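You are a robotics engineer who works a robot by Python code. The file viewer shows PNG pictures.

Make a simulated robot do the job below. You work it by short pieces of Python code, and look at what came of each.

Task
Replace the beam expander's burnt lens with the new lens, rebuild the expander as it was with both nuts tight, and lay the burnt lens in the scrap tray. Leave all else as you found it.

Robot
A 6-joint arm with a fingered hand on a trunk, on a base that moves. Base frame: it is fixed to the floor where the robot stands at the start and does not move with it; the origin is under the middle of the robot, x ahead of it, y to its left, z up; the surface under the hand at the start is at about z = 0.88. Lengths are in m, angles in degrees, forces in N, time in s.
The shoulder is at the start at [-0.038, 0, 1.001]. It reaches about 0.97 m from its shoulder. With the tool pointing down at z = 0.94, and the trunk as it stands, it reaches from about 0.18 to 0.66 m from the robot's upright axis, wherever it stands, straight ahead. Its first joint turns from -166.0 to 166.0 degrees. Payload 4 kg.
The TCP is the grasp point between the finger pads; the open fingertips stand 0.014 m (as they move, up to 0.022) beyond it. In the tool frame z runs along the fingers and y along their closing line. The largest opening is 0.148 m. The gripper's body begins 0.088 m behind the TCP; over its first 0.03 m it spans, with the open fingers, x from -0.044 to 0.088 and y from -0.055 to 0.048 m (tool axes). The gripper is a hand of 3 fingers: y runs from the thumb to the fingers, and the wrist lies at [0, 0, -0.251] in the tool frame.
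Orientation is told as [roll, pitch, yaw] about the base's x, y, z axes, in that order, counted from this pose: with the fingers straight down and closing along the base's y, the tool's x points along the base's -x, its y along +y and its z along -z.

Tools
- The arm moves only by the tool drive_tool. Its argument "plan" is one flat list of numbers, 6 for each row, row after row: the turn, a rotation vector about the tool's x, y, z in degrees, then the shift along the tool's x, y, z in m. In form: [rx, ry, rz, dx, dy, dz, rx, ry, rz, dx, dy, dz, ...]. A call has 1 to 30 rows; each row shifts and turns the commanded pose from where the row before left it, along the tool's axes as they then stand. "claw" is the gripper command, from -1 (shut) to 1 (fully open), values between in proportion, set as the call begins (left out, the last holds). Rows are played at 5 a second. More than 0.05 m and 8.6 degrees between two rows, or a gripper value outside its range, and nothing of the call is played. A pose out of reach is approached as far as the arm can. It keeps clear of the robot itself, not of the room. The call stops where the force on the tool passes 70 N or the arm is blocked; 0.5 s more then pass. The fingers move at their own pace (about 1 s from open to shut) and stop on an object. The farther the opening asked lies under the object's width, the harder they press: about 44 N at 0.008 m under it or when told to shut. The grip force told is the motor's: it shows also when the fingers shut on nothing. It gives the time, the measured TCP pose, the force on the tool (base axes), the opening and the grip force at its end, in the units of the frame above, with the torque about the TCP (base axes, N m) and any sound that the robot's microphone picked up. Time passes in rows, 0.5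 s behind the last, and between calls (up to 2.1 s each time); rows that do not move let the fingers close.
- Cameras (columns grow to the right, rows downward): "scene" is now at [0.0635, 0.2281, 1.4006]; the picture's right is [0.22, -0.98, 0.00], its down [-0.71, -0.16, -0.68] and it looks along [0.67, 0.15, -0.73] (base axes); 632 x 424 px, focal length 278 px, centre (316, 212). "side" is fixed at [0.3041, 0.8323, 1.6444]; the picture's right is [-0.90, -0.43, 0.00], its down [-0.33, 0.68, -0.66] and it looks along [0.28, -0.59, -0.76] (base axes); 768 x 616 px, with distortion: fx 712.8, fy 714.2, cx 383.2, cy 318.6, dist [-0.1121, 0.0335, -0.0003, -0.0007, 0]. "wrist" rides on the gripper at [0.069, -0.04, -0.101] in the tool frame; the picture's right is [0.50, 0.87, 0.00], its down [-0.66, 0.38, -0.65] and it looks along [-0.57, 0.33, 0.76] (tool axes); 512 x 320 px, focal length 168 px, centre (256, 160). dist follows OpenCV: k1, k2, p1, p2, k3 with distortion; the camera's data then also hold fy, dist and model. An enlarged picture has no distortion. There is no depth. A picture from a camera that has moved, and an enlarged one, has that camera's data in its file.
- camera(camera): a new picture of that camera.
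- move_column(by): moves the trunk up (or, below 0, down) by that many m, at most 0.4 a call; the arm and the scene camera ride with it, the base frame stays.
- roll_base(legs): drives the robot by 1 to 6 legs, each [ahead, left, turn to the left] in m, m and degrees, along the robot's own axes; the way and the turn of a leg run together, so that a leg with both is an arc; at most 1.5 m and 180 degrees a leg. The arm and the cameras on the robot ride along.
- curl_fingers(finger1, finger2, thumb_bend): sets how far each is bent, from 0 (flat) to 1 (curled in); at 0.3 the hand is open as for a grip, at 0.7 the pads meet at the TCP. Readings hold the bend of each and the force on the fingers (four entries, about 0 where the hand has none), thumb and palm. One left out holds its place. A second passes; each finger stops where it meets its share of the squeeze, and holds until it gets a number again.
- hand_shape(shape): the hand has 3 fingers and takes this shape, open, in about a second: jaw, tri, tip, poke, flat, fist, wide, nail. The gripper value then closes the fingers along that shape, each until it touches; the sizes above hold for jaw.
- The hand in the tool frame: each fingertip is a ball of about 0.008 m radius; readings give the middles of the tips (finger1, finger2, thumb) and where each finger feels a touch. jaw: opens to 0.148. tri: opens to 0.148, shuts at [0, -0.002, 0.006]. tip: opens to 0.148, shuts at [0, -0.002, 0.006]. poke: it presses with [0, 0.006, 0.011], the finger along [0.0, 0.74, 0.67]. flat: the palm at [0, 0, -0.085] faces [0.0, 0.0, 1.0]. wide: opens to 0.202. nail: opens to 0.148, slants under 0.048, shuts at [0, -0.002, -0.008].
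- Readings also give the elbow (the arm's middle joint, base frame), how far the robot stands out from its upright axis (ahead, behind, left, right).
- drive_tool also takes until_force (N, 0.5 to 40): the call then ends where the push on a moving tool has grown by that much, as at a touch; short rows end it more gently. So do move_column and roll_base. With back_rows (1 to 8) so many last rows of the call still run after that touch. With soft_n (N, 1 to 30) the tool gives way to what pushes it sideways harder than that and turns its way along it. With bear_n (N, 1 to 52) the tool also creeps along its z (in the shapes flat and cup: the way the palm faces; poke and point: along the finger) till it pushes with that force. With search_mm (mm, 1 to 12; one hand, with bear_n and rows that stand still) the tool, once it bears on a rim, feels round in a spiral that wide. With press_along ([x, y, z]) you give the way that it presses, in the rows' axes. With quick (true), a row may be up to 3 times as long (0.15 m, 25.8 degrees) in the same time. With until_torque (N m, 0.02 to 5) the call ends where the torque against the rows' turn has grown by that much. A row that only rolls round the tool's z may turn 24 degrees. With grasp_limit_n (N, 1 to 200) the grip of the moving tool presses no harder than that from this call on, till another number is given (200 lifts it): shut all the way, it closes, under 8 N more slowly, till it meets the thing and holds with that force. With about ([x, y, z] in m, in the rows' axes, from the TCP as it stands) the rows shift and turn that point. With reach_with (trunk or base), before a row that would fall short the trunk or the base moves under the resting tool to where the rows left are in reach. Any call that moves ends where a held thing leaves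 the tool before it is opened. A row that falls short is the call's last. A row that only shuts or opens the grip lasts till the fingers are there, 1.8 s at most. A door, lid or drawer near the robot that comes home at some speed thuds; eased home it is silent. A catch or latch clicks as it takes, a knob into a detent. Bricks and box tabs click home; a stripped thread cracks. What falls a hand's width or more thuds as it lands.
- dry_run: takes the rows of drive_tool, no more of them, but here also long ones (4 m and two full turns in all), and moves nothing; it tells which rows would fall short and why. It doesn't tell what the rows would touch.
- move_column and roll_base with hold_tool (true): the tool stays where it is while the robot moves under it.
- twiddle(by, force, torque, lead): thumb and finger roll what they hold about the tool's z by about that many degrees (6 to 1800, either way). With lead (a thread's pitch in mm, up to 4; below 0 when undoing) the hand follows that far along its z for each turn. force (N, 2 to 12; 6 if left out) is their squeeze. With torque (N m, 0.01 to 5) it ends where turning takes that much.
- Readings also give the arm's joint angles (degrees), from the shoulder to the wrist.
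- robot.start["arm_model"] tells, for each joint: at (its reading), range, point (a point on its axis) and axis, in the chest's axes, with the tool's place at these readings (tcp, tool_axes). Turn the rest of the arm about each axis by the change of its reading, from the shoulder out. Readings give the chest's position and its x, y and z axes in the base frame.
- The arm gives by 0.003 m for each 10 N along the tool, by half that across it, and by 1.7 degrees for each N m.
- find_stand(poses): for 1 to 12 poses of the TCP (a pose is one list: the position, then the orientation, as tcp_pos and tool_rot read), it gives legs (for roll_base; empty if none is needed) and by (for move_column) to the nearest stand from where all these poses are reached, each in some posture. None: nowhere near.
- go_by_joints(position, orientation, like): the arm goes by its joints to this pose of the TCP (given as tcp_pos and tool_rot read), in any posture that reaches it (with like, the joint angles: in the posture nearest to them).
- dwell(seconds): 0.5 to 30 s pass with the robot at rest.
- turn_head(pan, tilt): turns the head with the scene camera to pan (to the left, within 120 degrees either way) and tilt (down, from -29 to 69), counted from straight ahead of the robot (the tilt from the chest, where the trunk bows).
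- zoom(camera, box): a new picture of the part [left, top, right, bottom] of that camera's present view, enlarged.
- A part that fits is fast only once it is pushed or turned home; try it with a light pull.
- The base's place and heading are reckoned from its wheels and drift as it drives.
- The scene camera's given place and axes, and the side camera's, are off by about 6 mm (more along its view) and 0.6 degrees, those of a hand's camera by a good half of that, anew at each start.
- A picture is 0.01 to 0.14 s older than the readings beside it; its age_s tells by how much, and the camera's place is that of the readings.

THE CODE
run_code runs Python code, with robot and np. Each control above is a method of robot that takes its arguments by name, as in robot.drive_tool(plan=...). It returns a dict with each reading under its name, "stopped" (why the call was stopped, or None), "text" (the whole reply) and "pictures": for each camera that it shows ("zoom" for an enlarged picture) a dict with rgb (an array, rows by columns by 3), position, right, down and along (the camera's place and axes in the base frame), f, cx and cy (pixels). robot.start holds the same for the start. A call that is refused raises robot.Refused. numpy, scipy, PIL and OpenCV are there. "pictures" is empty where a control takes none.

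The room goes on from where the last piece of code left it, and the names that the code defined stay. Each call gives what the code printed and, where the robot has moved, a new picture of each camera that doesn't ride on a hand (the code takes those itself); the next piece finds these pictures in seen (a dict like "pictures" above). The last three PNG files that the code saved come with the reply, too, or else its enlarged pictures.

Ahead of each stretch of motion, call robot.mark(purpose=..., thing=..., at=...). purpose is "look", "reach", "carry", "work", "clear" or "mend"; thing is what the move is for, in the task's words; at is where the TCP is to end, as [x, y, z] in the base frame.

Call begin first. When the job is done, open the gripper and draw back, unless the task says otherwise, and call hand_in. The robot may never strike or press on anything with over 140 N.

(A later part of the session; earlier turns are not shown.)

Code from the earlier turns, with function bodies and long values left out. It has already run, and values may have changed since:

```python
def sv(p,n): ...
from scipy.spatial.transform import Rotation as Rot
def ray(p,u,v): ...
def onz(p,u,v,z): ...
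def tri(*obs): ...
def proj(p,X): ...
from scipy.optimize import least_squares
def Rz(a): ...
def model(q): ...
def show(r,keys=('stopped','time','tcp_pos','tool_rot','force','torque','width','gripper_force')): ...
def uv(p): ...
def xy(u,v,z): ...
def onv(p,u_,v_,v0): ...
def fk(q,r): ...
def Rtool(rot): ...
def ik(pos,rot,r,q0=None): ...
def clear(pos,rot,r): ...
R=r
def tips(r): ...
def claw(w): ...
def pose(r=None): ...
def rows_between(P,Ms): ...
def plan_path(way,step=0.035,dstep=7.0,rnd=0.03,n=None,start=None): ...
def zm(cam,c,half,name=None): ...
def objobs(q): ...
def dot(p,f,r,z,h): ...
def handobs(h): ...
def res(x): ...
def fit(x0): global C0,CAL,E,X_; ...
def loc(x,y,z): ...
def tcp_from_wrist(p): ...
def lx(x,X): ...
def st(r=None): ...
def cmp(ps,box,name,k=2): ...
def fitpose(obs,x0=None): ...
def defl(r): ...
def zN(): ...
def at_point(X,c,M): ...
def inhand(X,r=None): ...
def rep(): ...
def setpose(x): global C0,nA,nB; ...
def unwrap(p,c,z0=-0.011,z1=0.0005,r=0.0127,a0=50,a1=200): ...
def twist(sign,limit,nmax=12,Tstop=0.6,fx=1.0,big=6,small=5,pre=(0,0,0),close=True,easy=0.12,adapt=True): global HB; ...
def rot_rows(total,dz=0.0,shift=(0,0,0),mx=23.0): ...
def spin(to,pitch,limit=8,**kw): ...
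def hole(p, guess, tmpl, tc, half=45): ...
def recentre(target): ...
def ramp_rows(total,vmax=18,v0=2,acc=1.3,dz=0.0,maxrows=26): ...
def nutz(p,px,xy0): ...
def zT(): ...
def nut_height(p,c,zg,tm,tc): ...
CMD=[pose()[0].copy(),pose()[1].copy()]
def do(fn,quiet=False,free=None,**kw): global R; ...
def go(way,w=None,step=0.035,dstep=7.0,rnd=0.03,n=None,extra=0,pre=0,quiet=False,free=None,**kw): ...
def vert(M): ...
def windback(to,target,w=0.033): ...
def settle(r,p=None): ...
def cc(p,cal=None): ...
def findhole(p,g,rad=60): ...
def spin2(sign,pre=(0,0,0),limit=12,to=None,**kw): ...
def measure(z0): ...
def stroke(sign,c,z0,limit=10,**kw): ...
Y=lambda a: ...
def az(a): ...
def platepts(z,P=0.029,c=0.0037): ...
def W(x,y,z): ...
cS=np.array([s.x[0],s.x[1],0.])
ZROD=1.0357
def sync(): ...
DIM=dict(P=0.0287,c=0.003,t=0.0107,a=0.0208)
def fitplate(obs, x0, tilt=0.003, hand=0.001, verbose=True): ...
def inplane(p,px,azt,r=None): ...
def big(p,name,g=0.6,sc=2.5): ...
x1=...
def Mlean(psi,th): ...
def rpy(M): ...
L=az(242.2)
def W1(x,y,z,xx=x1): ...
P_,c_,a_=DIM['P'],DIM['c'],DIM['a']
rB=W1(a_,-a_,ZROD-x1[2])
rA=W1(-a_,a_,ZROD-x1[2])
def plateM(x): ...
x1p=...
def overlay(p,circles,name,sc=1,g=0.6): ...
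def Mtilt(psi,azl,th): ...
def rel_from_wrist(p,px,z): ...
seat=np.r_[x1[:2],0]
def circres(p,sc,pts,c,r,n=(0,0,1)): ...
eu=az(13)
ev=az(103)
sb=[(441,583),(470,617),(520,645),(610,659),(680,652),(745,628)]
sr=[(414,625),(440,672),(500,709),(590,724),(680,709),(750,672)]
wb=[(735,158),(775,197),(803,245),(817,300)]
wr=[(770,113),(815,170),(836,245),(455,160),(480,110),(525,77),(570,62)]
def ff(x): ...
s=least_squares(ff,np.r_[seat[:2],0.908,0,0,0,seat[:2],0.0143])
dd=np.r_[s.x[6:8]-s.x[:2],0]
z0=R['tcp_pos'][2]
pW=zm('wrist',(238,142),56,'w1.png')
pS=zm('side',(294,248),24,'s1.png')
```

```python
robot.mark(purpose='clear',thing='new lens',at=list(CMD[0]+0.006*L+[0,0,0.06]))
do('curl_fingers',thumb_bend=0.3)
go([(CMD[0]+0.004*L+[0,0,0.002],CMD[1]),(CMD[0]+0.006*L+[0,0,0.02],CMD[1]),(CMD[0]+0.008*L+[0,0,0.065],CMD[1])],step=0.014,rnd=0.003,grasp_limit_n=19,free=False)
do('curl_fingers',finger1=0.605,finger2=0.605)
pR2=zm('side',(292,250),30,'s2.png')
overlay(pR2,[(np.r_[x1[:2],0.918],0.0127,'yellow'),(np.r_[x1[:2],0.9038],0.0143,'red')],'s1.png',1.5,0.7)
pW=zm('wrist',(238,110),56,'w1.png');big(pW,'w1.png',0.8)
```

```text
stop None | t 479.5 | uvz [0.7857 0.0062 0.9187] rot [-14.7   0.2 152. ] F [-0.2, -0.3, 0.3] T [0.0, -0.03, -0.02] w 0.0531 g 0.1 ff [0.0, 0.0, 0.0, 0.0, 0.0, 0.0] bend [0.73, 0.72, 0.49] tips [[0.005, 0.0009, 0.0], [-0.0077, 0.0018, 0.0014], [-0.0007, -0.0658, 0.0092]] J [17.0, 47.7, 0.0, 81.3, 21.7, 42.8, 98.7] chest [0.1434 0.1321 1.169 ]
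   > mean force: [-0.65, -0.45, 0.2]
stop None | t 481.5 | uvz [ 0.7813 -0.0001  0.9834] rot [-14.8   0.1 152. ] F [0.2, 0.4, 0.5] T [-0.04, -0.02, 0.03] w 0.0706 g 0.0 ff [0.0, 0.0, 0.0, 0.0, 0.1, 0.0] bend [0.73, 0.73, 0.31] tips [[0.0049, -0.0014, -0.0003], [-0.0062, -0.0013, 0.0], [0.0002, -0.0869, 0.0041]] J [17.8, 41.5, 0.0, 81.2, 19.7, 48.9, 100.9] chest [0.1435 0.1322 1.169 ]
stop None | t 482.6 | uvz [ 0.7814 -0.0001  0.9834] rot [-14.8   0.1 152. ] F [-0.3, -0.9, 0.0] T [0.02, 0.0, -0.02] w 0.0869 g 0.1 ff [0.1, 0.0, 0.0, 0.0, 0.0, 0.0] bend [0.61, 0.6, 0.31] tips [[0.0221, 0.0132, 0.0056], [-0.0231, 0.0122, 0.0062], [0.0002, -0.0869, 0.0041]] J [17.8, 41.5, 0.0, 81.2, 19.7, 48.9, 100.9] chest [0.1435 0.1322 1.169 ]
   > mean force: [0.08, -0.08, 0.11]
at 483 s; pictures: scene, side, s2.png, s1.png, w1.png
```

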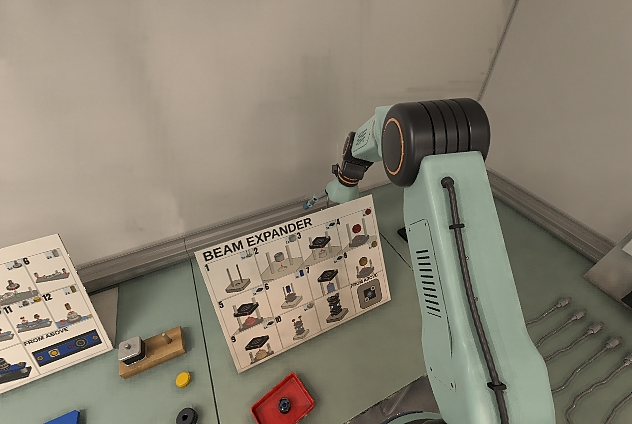

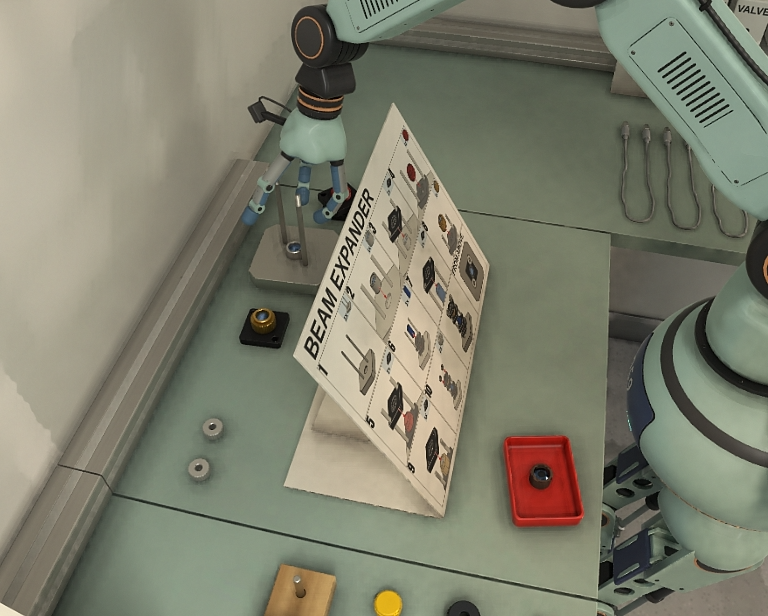

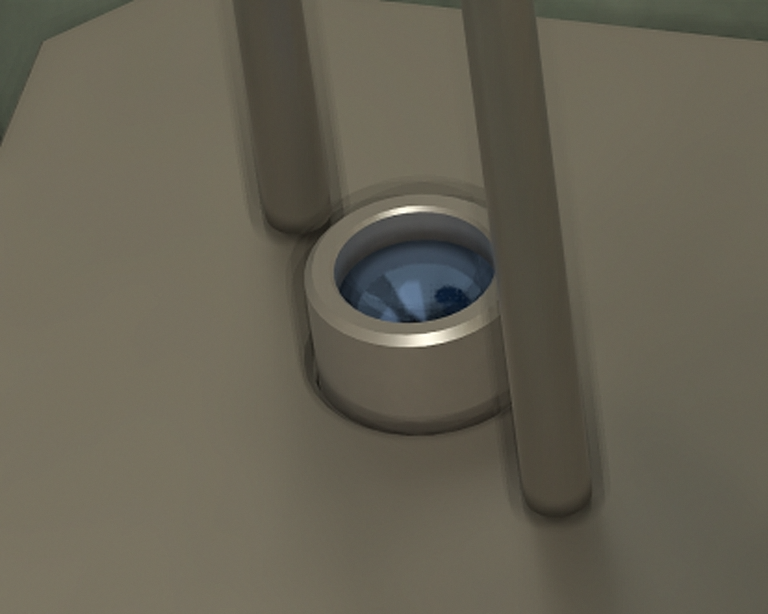

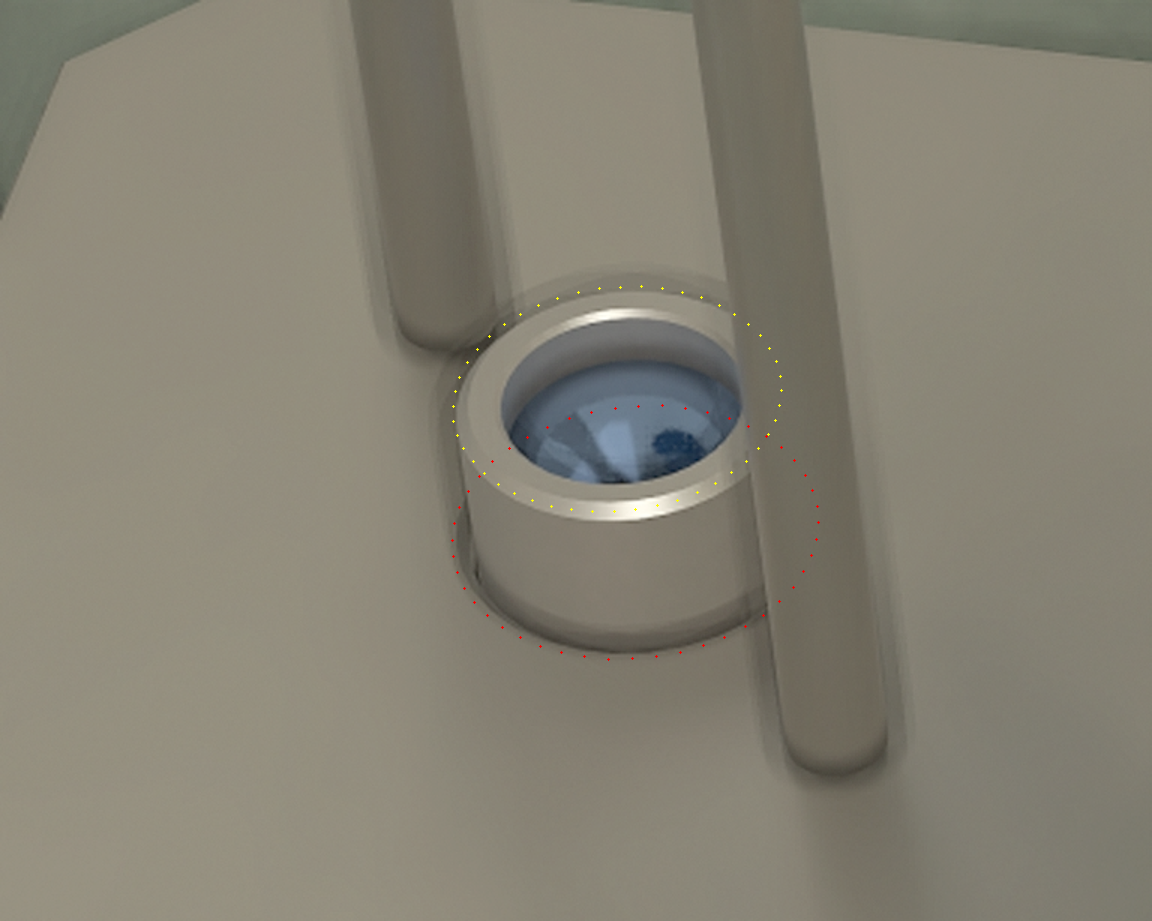

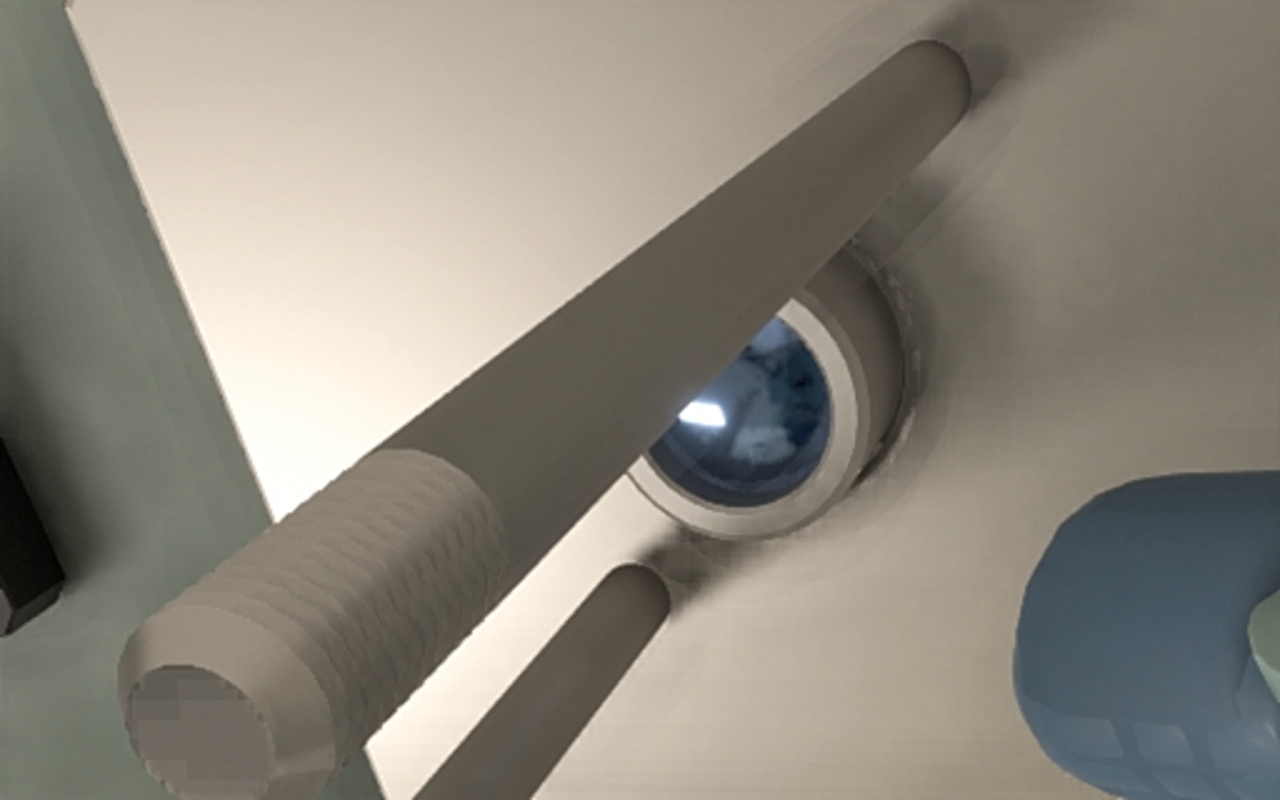

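```python
c1p=x1p[:3]-x1p[6:9];Lp=az(x1p[3]+225);Mg=Mlean(x1p[3]+135,7.6)
Tg=np.r_[c1p[:2],0]+0.0325*Lp+[0,0,0.9003]
print(uv(Tg),clear(Tg,rpy(Mg),R))
robot.mark(purpose='reach',thing='lowest plate with the red ring',at=list(Tg))
sync();p0=CMD[0].copy()
go([(p0+[0,0,0.075],Mlean(152,13)),(xy(0.772,-0.11,1.055),Mlean(178,9)),(Tg+[0,0,0.09],Mg),(Tg+[0,0,0.022],Mg)],step=0.028,dstep=6,rnd=0.03,extra=1,grasp_limit_n=17,free=False)
print(uv(CMD[0]),rpy(CMD[1]))
pW=zm('wrist',(215,125),110,'w1.png');big(pW,'w1.png',0.6,2.5);pS=zm('side',(335,195),45,'s1.png')
def pplate(p,x,sc):
    d=dict(DIM);Mr=plateM(x)
    return {k:(proj(cc(p),x[:3]-(x[6:9] if p['cam']=='wrist' else 0)+Mr@np.array(eval(k,{},d)))[0]*sc-0.5).round(0).tolist() for k in['(P-c,P,0)','(P,P-c,0)','(P,-P+c,0)','(P-c,-P,0)','(-P+c,-P,0)','(-P,-P+c,0)','(-P,P-c,0)','(-P+c,P,0)','(a,-a,0)','(-a,a,0)']}
print(pplate(pW,x1p,2.5))
```

```text
[ 0.7658 -0.1577  0.9003] (array([28.6, 62.1, -0. , 53.6,  9.3, 64.9, 53.3]), np.float64(0.0), np.float64(0.062))
stop None | t 486.3 | uvz [ 0.7658 -0.1572  0.9228] rot [  -7.6    0.  -163.1] F [0.3, 0.4, 0.6] T [0.0, -0.02, 0.0] w 0.0868 g 0.0 ff [0.1, 0.1, 0.0, 0.1, 0.1, 0.0] bend [0.6, 0.6, 0.31] tips [[0.0221, 0.0132, 0.0056], [-0.0231, 0.0122, 0.0062], [0.0002, -0.0869, 0.0041]] J [28.5, 60.0, 0.0, 54.0, 9.1, 66.7, 53.6] chest [0.1435 0.1322 1.169 ]
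[ 0.7658 -0.1577  0.9223] [  -7.6       0.     -163.0969]
{'(P-c,P,0)': [387.0, 224.0], '(P,P-c,0)': [394.0, 194.0], '(P,-P+c,0)': [777.0, 88.0], '(P-c,-P,0)': [810.0, 110.0], '(-P+c,-P,0)': [913.0, 495.0], '(-P,-P+c,0)': [898.0, 515.0], '(-P,P-c,0)': [585.0, 565.0], '(-P+c,P,0)': [560.0, 552.0], '(a,-a,0)': [759.0, 171.0], '(-a,a,0)': [592.0, 519.0]}
at 486 s; pictures: scene, side, w1.png, s1.png
```

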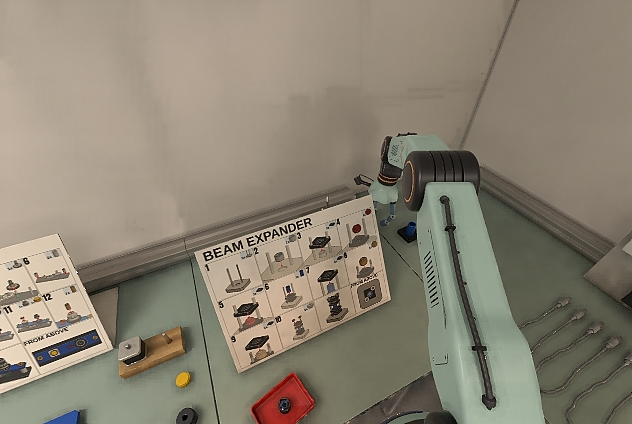

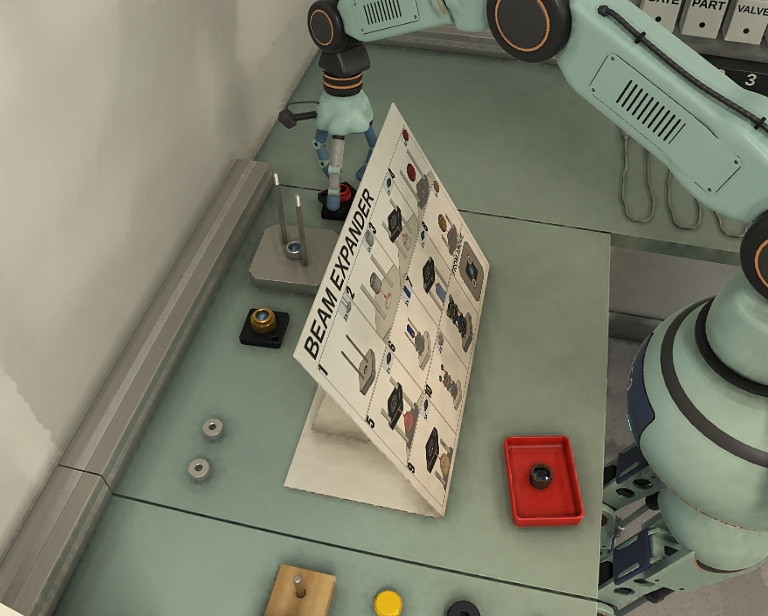

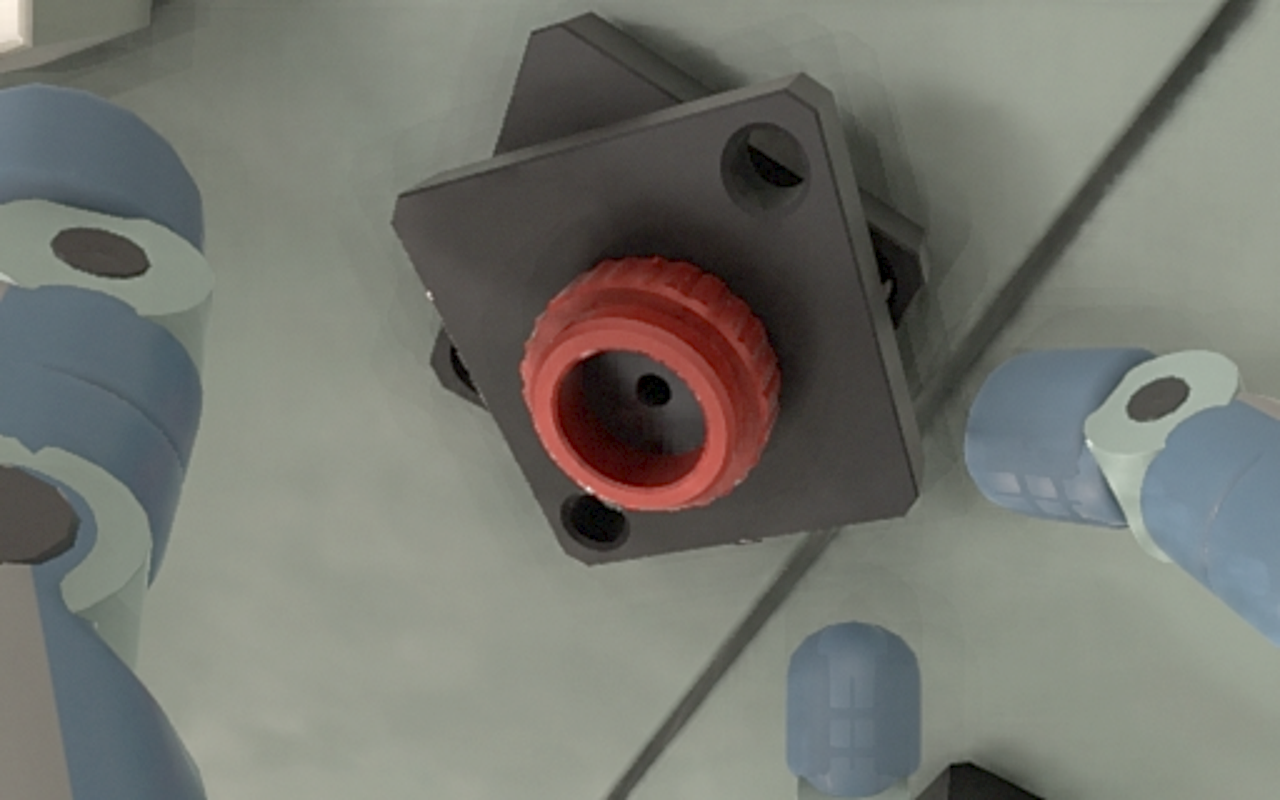

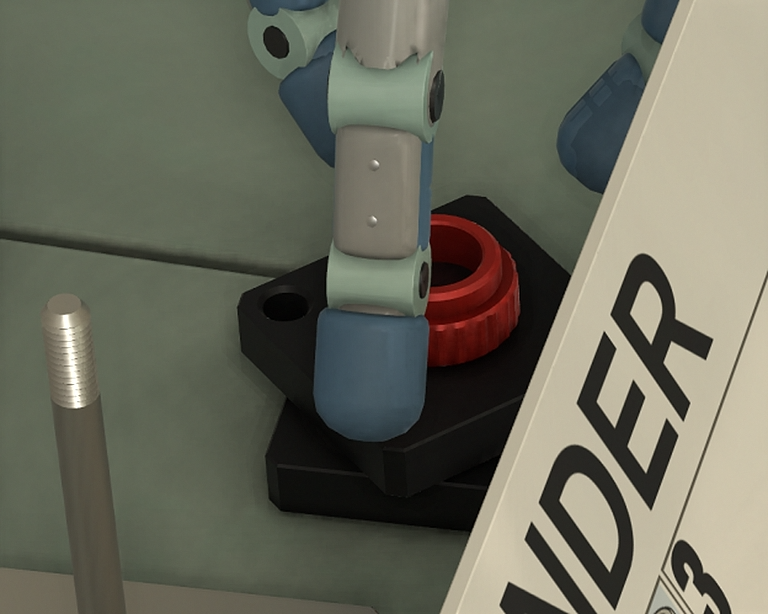

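```python
Tg2=Tg+Mg[:,0]*0.0004+Lp*0.0003
go([(Tg2,Mg)],step=0.005,until_force=2,free=False)
print(uv(tips(R)[0]),uv(tips(R)[1]),uv(tips(R)[2]))
if not R['stopped'] and max(R['finger forces'])<0.4:
    do('curl_fingers',finger1=0.78,finger2=0.78,thumb_bend=0.55)
    do('drive_tool',plan=[0.0]*6*2,free=False)
print(uv(tips(R)[0]),uv(tips(R)[1]),uv(tips(R)[2]))
pW=zm('wrist',(215,140),110,'w1.png');big(pW,'w1.png',0.6,2.5);pS=zm('side',(335,195),45,'s1.png')
```

```text
stop None | t 488.0 | uvz [ 0.7659 -0.1571  0.901 ] rot [  -7.6   -0.  -163.1] F [0.4, 0.0, 0.4] T [-0.02, -0.03, 0.04] w 0.0868 g 0.0 ff [0.0, 0.1, 0.0, 0.0, 0.0, 0.1] bend [0.6, 0.6, 0.31] tips [[0.0221, 0.0132, 0.0056], [-0.0231, 0.0122, 0.0062], [0.0002, -0.0869, 0.0041]] J [28.5, 62.0, 0.0, 53.7, 9.3, 65.0, 53.4] chest [0.1435 0.1322 1.169 ]
[ 0.7888 -0.168   0.8937] [ 0.7436 -0.17    0.8933] [ 0.7602 -0.0706  0.9085]
stop None | t 489.2 | uvz [ 0.7655 -0.1568  0.9012] rot [  -7.9   -0.1 -163.1] F [0.4, 0.2, 2.1] T [0.1, 0.07, -0.05] w 0.0649 g 16.8 ff [8.9, 8.4, 0.0, 0.0, 15.5, 0.0] bend [0.65, 0.65, 0.52] tips [[0.0143, 0.0124, 0.0034], [-0.0136, 0.0129, 0.0035], [0.0001, -0.0682, 0.0093]] J [28.6, 62.1, 0.0, 53.6, 9.5, 65.3, 53.2] chest [0.1433 0.1323 1.169 ]
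   > mean force: [-0.02, 0.41, 1.01]
   > touch: [[0.0112, 0.0086, 0.0048], [-0.0112, 0.008, 0.0036], [-0.0005, -0.0617, 0.0064]]
stop None | t 489.7 | uvz [ 0.7654 -0.157   0.9012] rot [  -7.9   -0.1 -163.1] F [-0.1, 0.3, 2.1] T [0.17, 0.05, -0.03] w 0.0649 g 16.6 ff [8.9, 8.3, 0.0, 0.0, 15.3, 0.0] bend [0.65, 0.65, 0.52] tips [[0.0143, 0.0124, 0.0034], [-0.0154, 0.0119, 0.004], [0.0001, -0.0682, 0.0093]] J [28.6, 62.1, 0.0, 53.6, 9.5, 65.3, 53.2] chest [0.1433 0.1322 1.169 ]
   > mean force: [-0.25, 0.36, 2.6]
   > touch: [[0.011, 0.0076, 0.0061], [-0.0113, 0.0076, 0.0039], [-0.0002, -0.0619, 0.0065]]
[ 0.7805 -0.1678  0.8961] [ 0.7508 -0.1692  0.8956] [ 0.7608 -0.0883  0.9013]
at 490 s; pictures: scene, side, w1.png, s1.png
```

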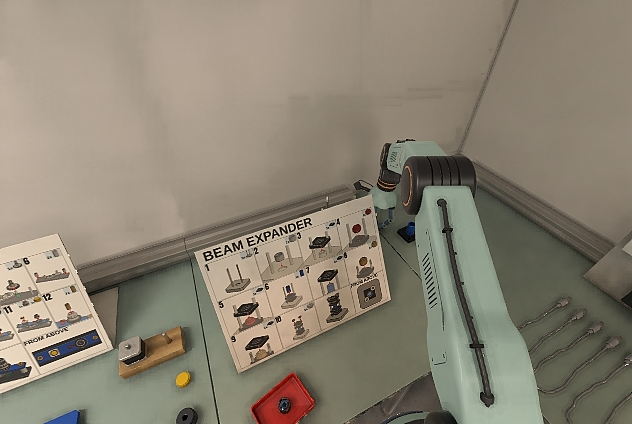

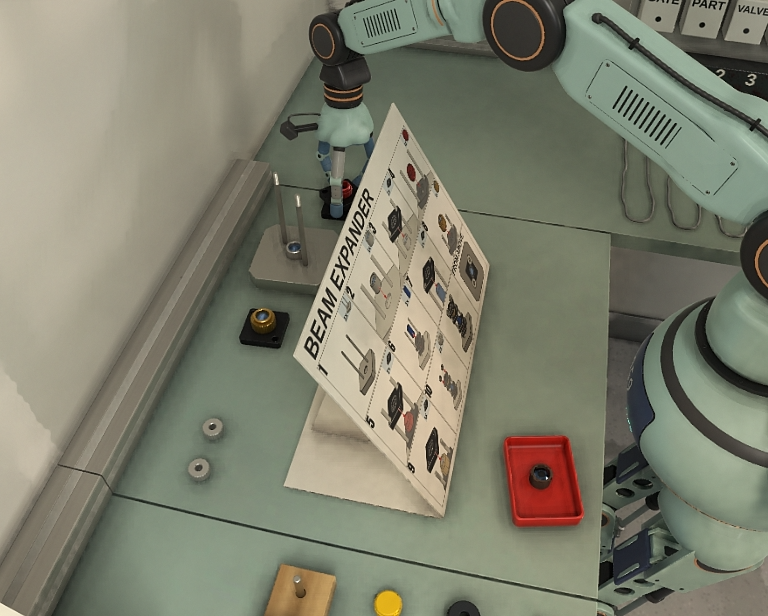

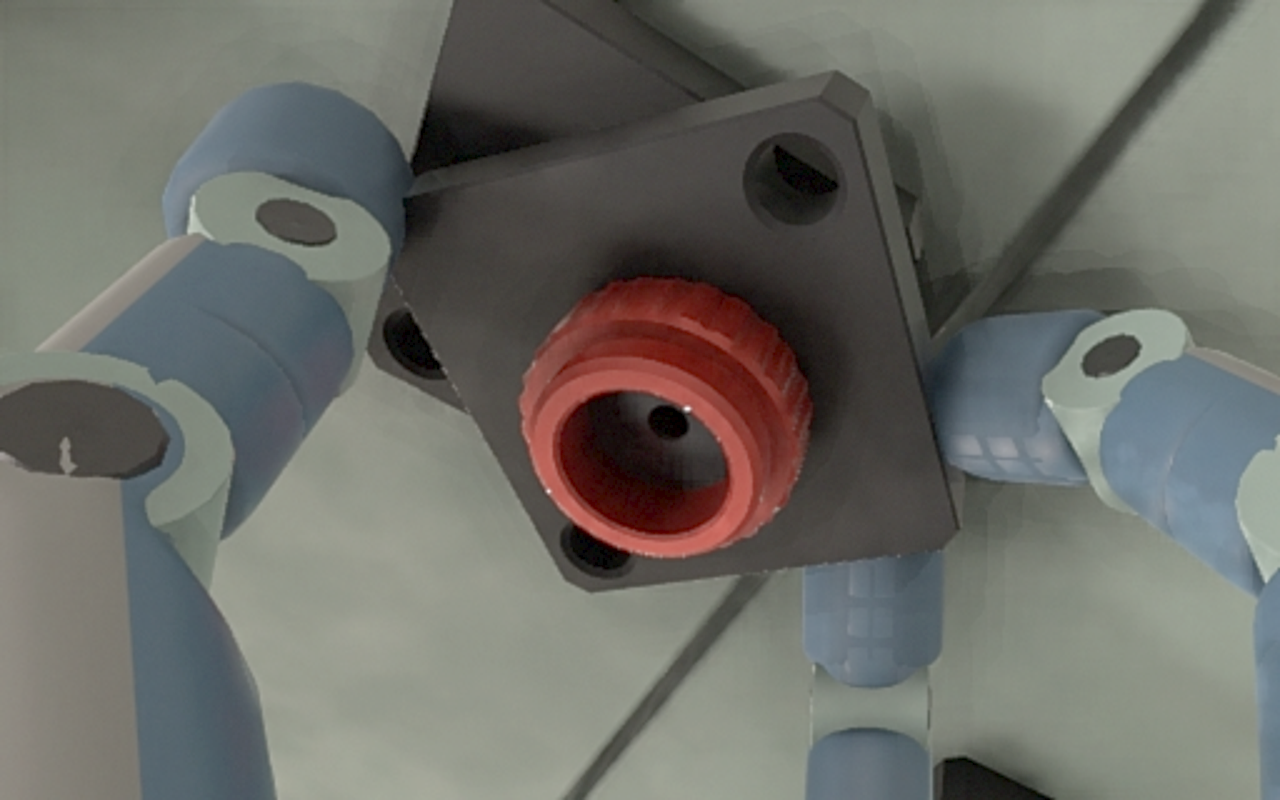

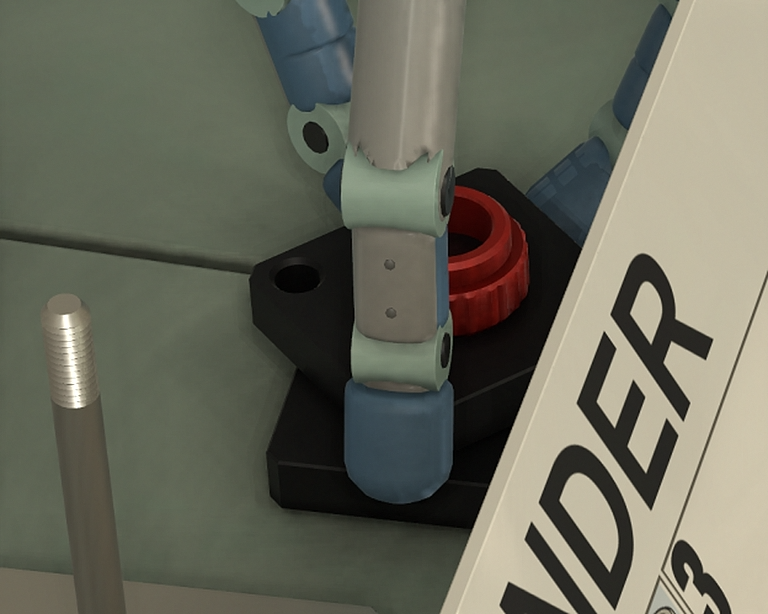

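```python
xg=fitplate([(pW,2.5,[((820,97),'(P,-P+c,0)'),((858,120),'(P-c,-P,0)'),((958,529),'(-P+c,-P,0)'),((941,549),'(-P,-P+c,0)'),((591,592),'(-P,P-c,0)'),((565,579),'(-P+c,P,0)'),((794,180),'(a,-a,0)'),((836,70),'(P,-P+c,-t)'),((869,92),'(P-c,-P,-t)')]),
 (pS,1,[((297,274),'(a,-a,0)'),((468,170),'(-P+c,-P,0)'),((497,168),'(-P,-P+c,0)')])],[c1p[0],c1p[1],0.903,61.9],tilt=0.03)
P0,M0=pose();cP1=M0.T@(xg[:3]-xg[6:9]-P0);RP1=M0.T@plateM(xg);print(cP1)
Mh=Rz(17.3)@RP1.T;print(rpy(Mh))
ROD=np.r_[x1[:2],0]+[0,0.0006,0]
Th=ROD+[0,0,ZROD+0.0107+0.012]-Mh@cP1;print(uv(Th))
robot.mark(purpose='carry',thing='lowest plate with the red ring',at=list(ROD+[0,0,0.9255]-Mh@cP1))
p0=CMD[0].copy()
go([(p0+[0,0,0.14],CMD[1]),(xy(0.772,-0.09,1.07),Rz(38)@RP1.T),(Th+[0,0,0.008],Mh),(Th,Mh)],step=0.022,dstep=5,rnd=0.03,extra=1,free=False)
print(uv(CMD[0]),rpy(CMD[1]))
pW=zm('wrist',(215,140),110,'w1.png');big(pW,'w1.png',0.6,2.5);pS=zm('side',(287,182),40,'s1.png');big(pS,'s1.png',0.65,1.5)
```

```text
plate [ 0.7654 -0.1349  0.9034] yaw 61.69 tilt [0.13 0.1 ] hand off [ 0.0016 -0.0003  0.0007] rms 1.68
[-0.7 -1.6 -1.3 -0.5  1.3 -0.9  0.5 -0.2  0.1 -0.  -1.1 -0.4  1.2  3.9 -0.2 -0.5  0.7  0.  -2.4  1.5  5.3 -2.7 -2.6  1.4  0.1  0.1  1.6 -0.3  0.7]
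[ 0.     -0.0228  0.0016]
[ -7.7072   0.005  152.5365]
[0.7808 0.0019 1.057 ]
stop None | t 494.3 | uvz [0.7806 0.0032 1.0566] rot [ -7.4   0.  152.8] F [1.5, -0.6, -0.2] T [-0.01, -0.02, 0.01] w 0.0648 g 15.5 ff [8.8, 8.3, 0.0, 0.0, 13.7, 0.0] bend [0.65, 0.65, 0.52] tips [[0.0143, 0.0124, 0.0034], [-0.0154, 0.0119, 0.004], [0.0001, -0.0682, 0.0093]] J [15.0, 37.6, 0.0, 74.1, 8.9, 61.2, 111.2] chest [0.1436 0.1322 1.169 ]
   > touch: [[0.0113, 0.0082, 0.0048], [-0.011, 0.0081, 0.0033], [0.0, -0.0622, 0.0077]]
[0.7808 0.0019 1.057 ] [ -7.7072   0.005  152.5365]
at 494 s; pictures: scene, side, w1.png, s1.png
```

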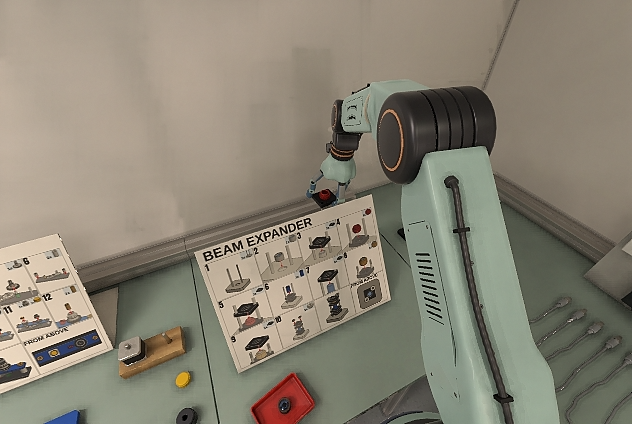

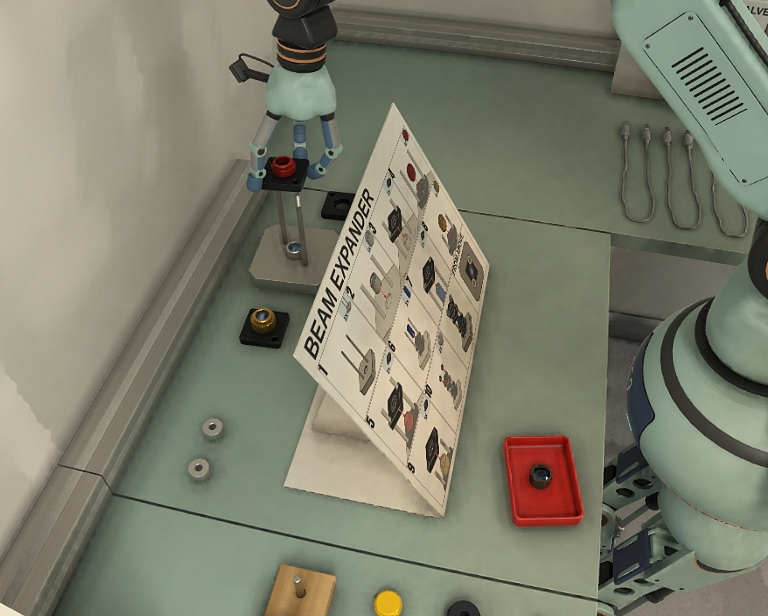

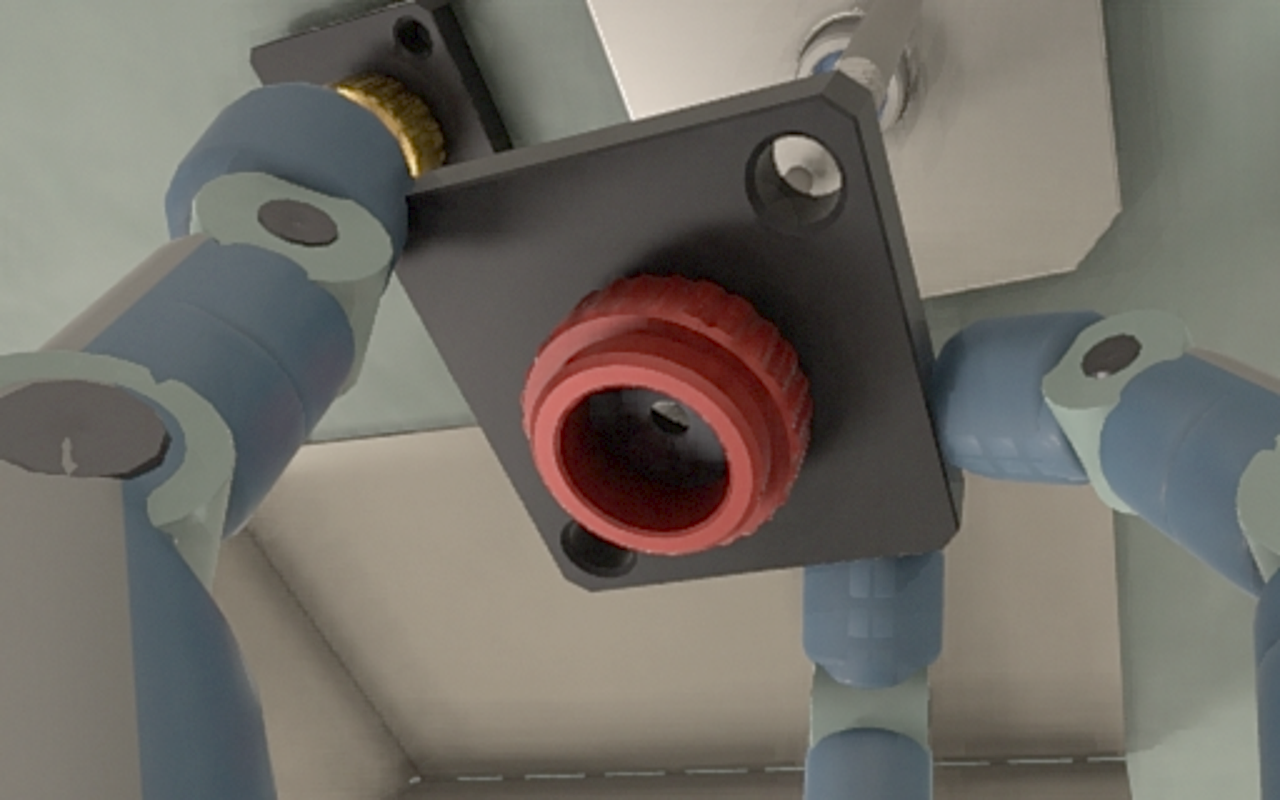

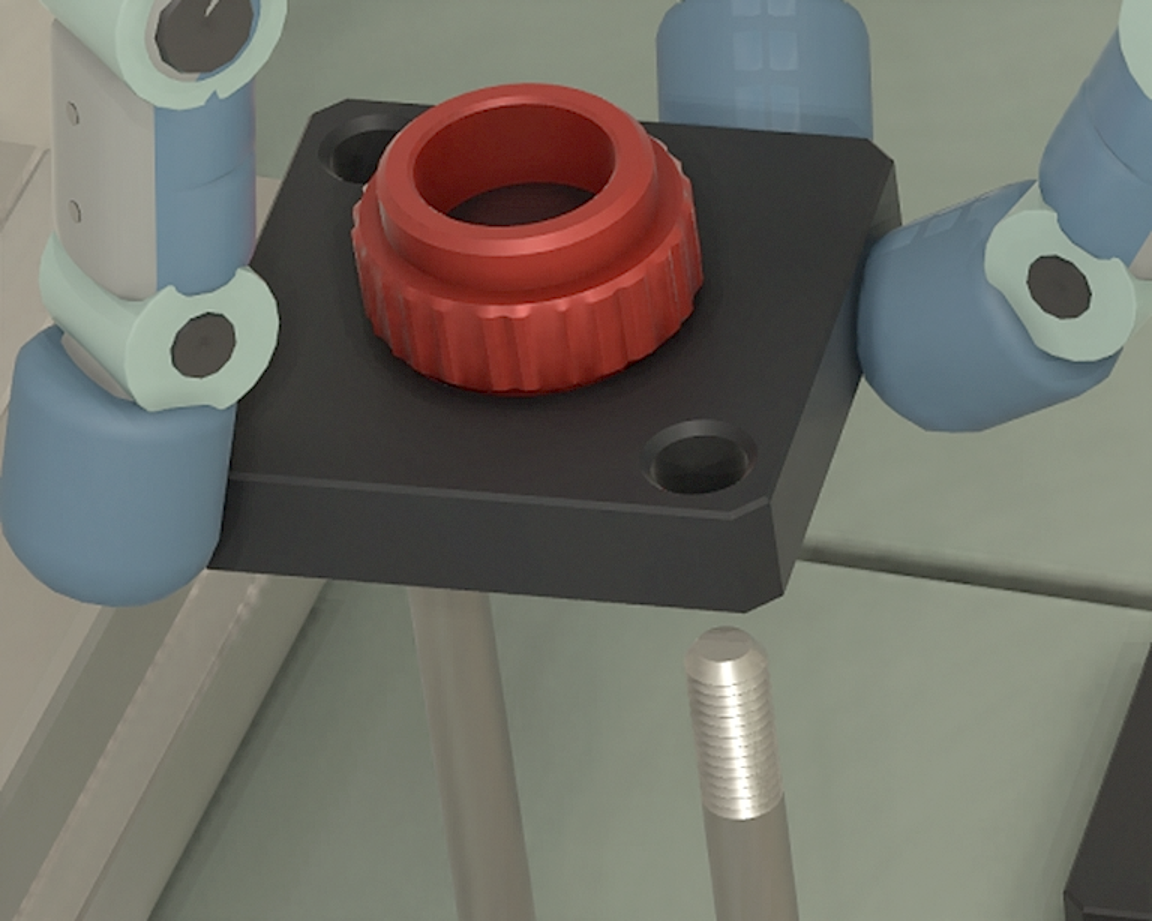

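```python
xh=fitplate([(pW,2.5,[((821,96),'(P,-P+c,0)'),((858,119),'(P-c,-P,0)'),((958,529),'(-P+c,-P,0)'),((941,549),'(-P,-P+c,0)'),((592,592),'(-P,P-c,0)'),((565,579),'(-P+c,P,0)'),((795,180),'(a,-a,0)'),((598,547),'(-a,a,0)')]),
 (pS,1.5,[((314,113),'(P,-P+c,0)'),((348,99),'(P-c,-P,0)'),((868,139),'(-P+c,-P,0)'),((893,161),'(-P,-P+c,0)'),((770,499),'(-P,P-c,0)'),((733,514),'(-P+c,P,0)'),((783,594),'(-P,P-c,-t)'),((745,613),'(-P+c,P,-t)'),((207,568),'(P-c,P,-t)'),((699,456),'(-a,a,0)')])],[cS[0],cS[1],1.06,17.3],tilt=0.1)
print('tilt about L-normal / L',np.degrees(np.r_[xh[4:6],0]@np.array([np.cross([0,0,1],L),L]).T))
print('rod A px',proj(cc(pS),rA)*1.5-0.5,'rod B in wrist',proj(cc(pW),np.array([rB-xh[6:9],rB-xh[6:9]-[0,0,0.02]]))*2.5-0.5)
for nm,sg,r_ in(('A',-1,rA),('B',1,rB)):
    hb=xh[:3]+plateM(xh)@np.array([sg*a_,-sg*a_,-DIM['t']]);print(nm,'hole bottom - rod top (u,v,z)',uv(hb)-uv(r_))
P0,M0=pose();cP1=M0.T@(xh[:3]-xh[6:9]-P0);RP1=M0.T@plateM(xh);print(cP1)
```

```text
plate [0.7948 0.0201 1.058 ] yaw 17.54 tilt [-0.63  0.84] hand off [-0.0002 -0.0006  0.0005] rms 1.21
[-0.6 -1.5 -0.6 -0.4  0.9 -0.2  0.1  0.6 -1.   0.2 -1.2 -0.4  1.2  3.1  1.  -1.6 -2.7  1.8  0.2  0.1  1.4 -0.1  0.6 -0.5  0.5  0.3 -1.   2.2  0.4
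 -1.8 -0.2 -2.5  0.4 -1.8  0.3  2.2 -0.1  0.1 -0.2 -0.6  0.5]
tilt about L-normal / L [-0.9484 -0.4462]
rod A px [[719.9689 641.7473]] rod B in wrist [[841.1854 118.6327]
 [861.9227  78.5783]]
A hole bottom - rod top (u,v,z) [-0.0009  0.0012  0.0118]
B hole bottom - rod top (u,v,z) [-0.0006  0.0015  0.0114]
[-0.0001 -0.0227  0.002 ]
at 494 s; pictures: none, as the robot has not moved
```

```python
def about(Pt,M,c,dM): 
    # hand pose after turning by dM (base axes) about the hand-fixed point c
    X=Pt+M@c;M2=dM@M;return X-M2@c,M2
axL=np.cross([0,0,1],L)
cmid=cP1+RP1@np.array([0,0,-0.0053])
Pn,Mn=about(CMD[0],CMD[1],cmid,Rot.from_rotvec(np.radians(0.95)*axL+np.radians(0.3)*L+[0,0,np.radians(-0.2)]).as_matrix())
Pn=Pn+0.0005*eu-0.0013*ev
go([(Pn+[0,0,-0.005],Mn),(Pn+[0,0,-0.035],Mn)],step=0.003,rnd=0.002,until_force=3.5,free=False)
pW=zm('wrist',(215,140),110,'w1.png');pS=zm('side',(287,195),45,'s1.png')
```

```text
stop stopped in row 9: the force on the tool changed by as much as was asked; the commanded pose now lies on the row's line, as far along as the tool got | t 496.6 | uvz [0.7808 0.002  1.0429] rot [ -8.6   0.3 152.3] F [-0.8, 1.6, -0.6] T [-0.02, -0.01, -0.01] w 0.0647 g 15.6 ff [8.7, 8.6, 0.1, 0.0, 14.0, 0.1] bend [0.65, 0.65, 0.52] tips [[0.0143, 0.0124, 0.0034], [-0.0154, 0.0119, 0.004], [0.0001, -0.0682, 0.0093]] J [15.4, 38.2, 0.0, 75.6, 10.2, 58.6, 110.3] chest [0.1435 0.1322 1.169 ]
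   > touch: [[0.0114, 0.0081, 0.0035], [-0.0113, 0.0076, 0.0036], [0.0, -0.0617, 0.0072]]
   > stopped in row 9: the force on the tool changed by as much as was asked; the commanded pose now lies on the row's line, as far along as the tool got
at 497 s; pictures: scene, side, w1.png, s1.png
```

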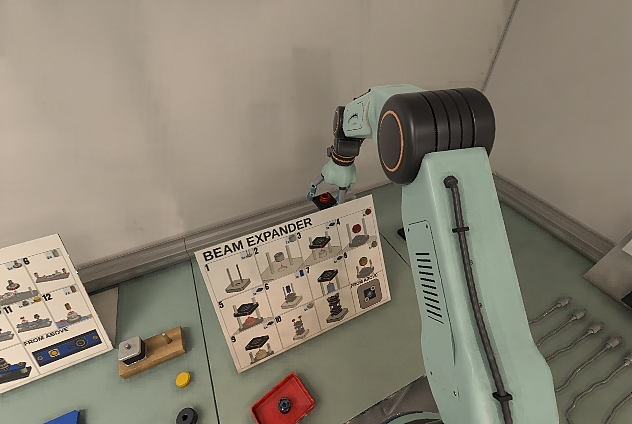

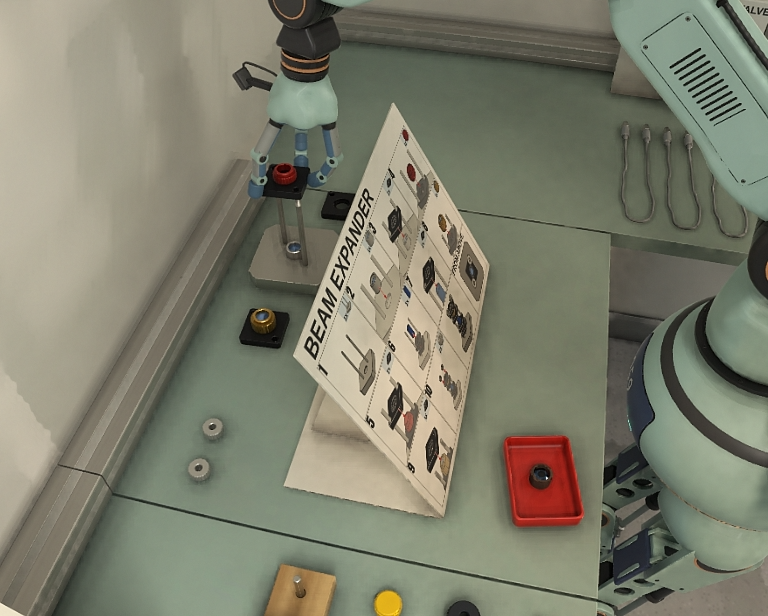

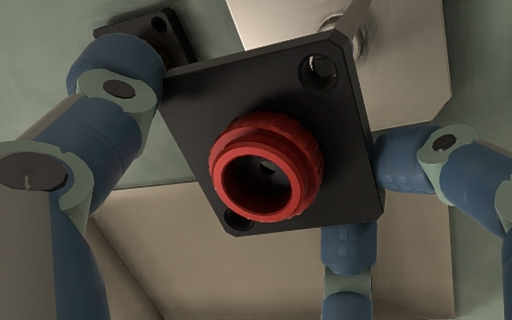

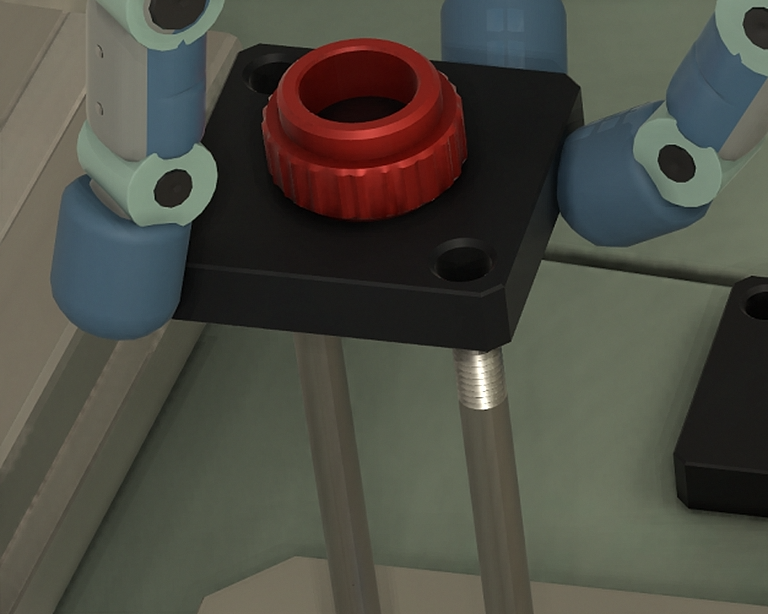

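```python
sh=np.array([-0.0002,0.0005,0])
go([(CMD[0]+sh+[0,0,-0.003],CMD[1]),(CMD[0]+sh+[0,0,-0.06],CMD[1])],step=0.005,rnd=0.002,until_force=5.5,extra=1,free=False)
print('rods in hand',inhand(rA),inhand(rB))
pW=zm('wrist',(215,140),110,'w1.png');pS=zm('side',(292,215),55,'s1.png')
```

```text
stop None | t 500.3 | uvz [0.7807 0.0027 0.9823] rot [ -8.6   0.3 152.3] F [0.7, -0.5, -0.4] T [-0.02, 0.02, 0.02] w 0.0646 g 15.7 ff [9.2, 8.8, 0.0, 0.1, 13.7, 0.0] bend [0.65, 0.65, 0.52] tips [[0.0143, 0.0124, 0.0034], [-0.0154, 0.0119, 0.004], [0.0001, -0.0682, 0.0093]] J [15.3, 42.5, 0.0, 78.4, 11.0, 51.7, 108.9] chest [0.1436 0.1322 1.169 ]
   > touch: [[0.0111, 0.0075, 0.0053], [-0.0102, 0.0083, 0.0035], [-0.0001, -0.0613, 0.0071]]
rods in hand [-0.0284 -0.0295 -0.0497] [ 0.0305 -0.0292 -0.0494]
at 500 s; pictures: scene, side, w1.png, s1.png
```

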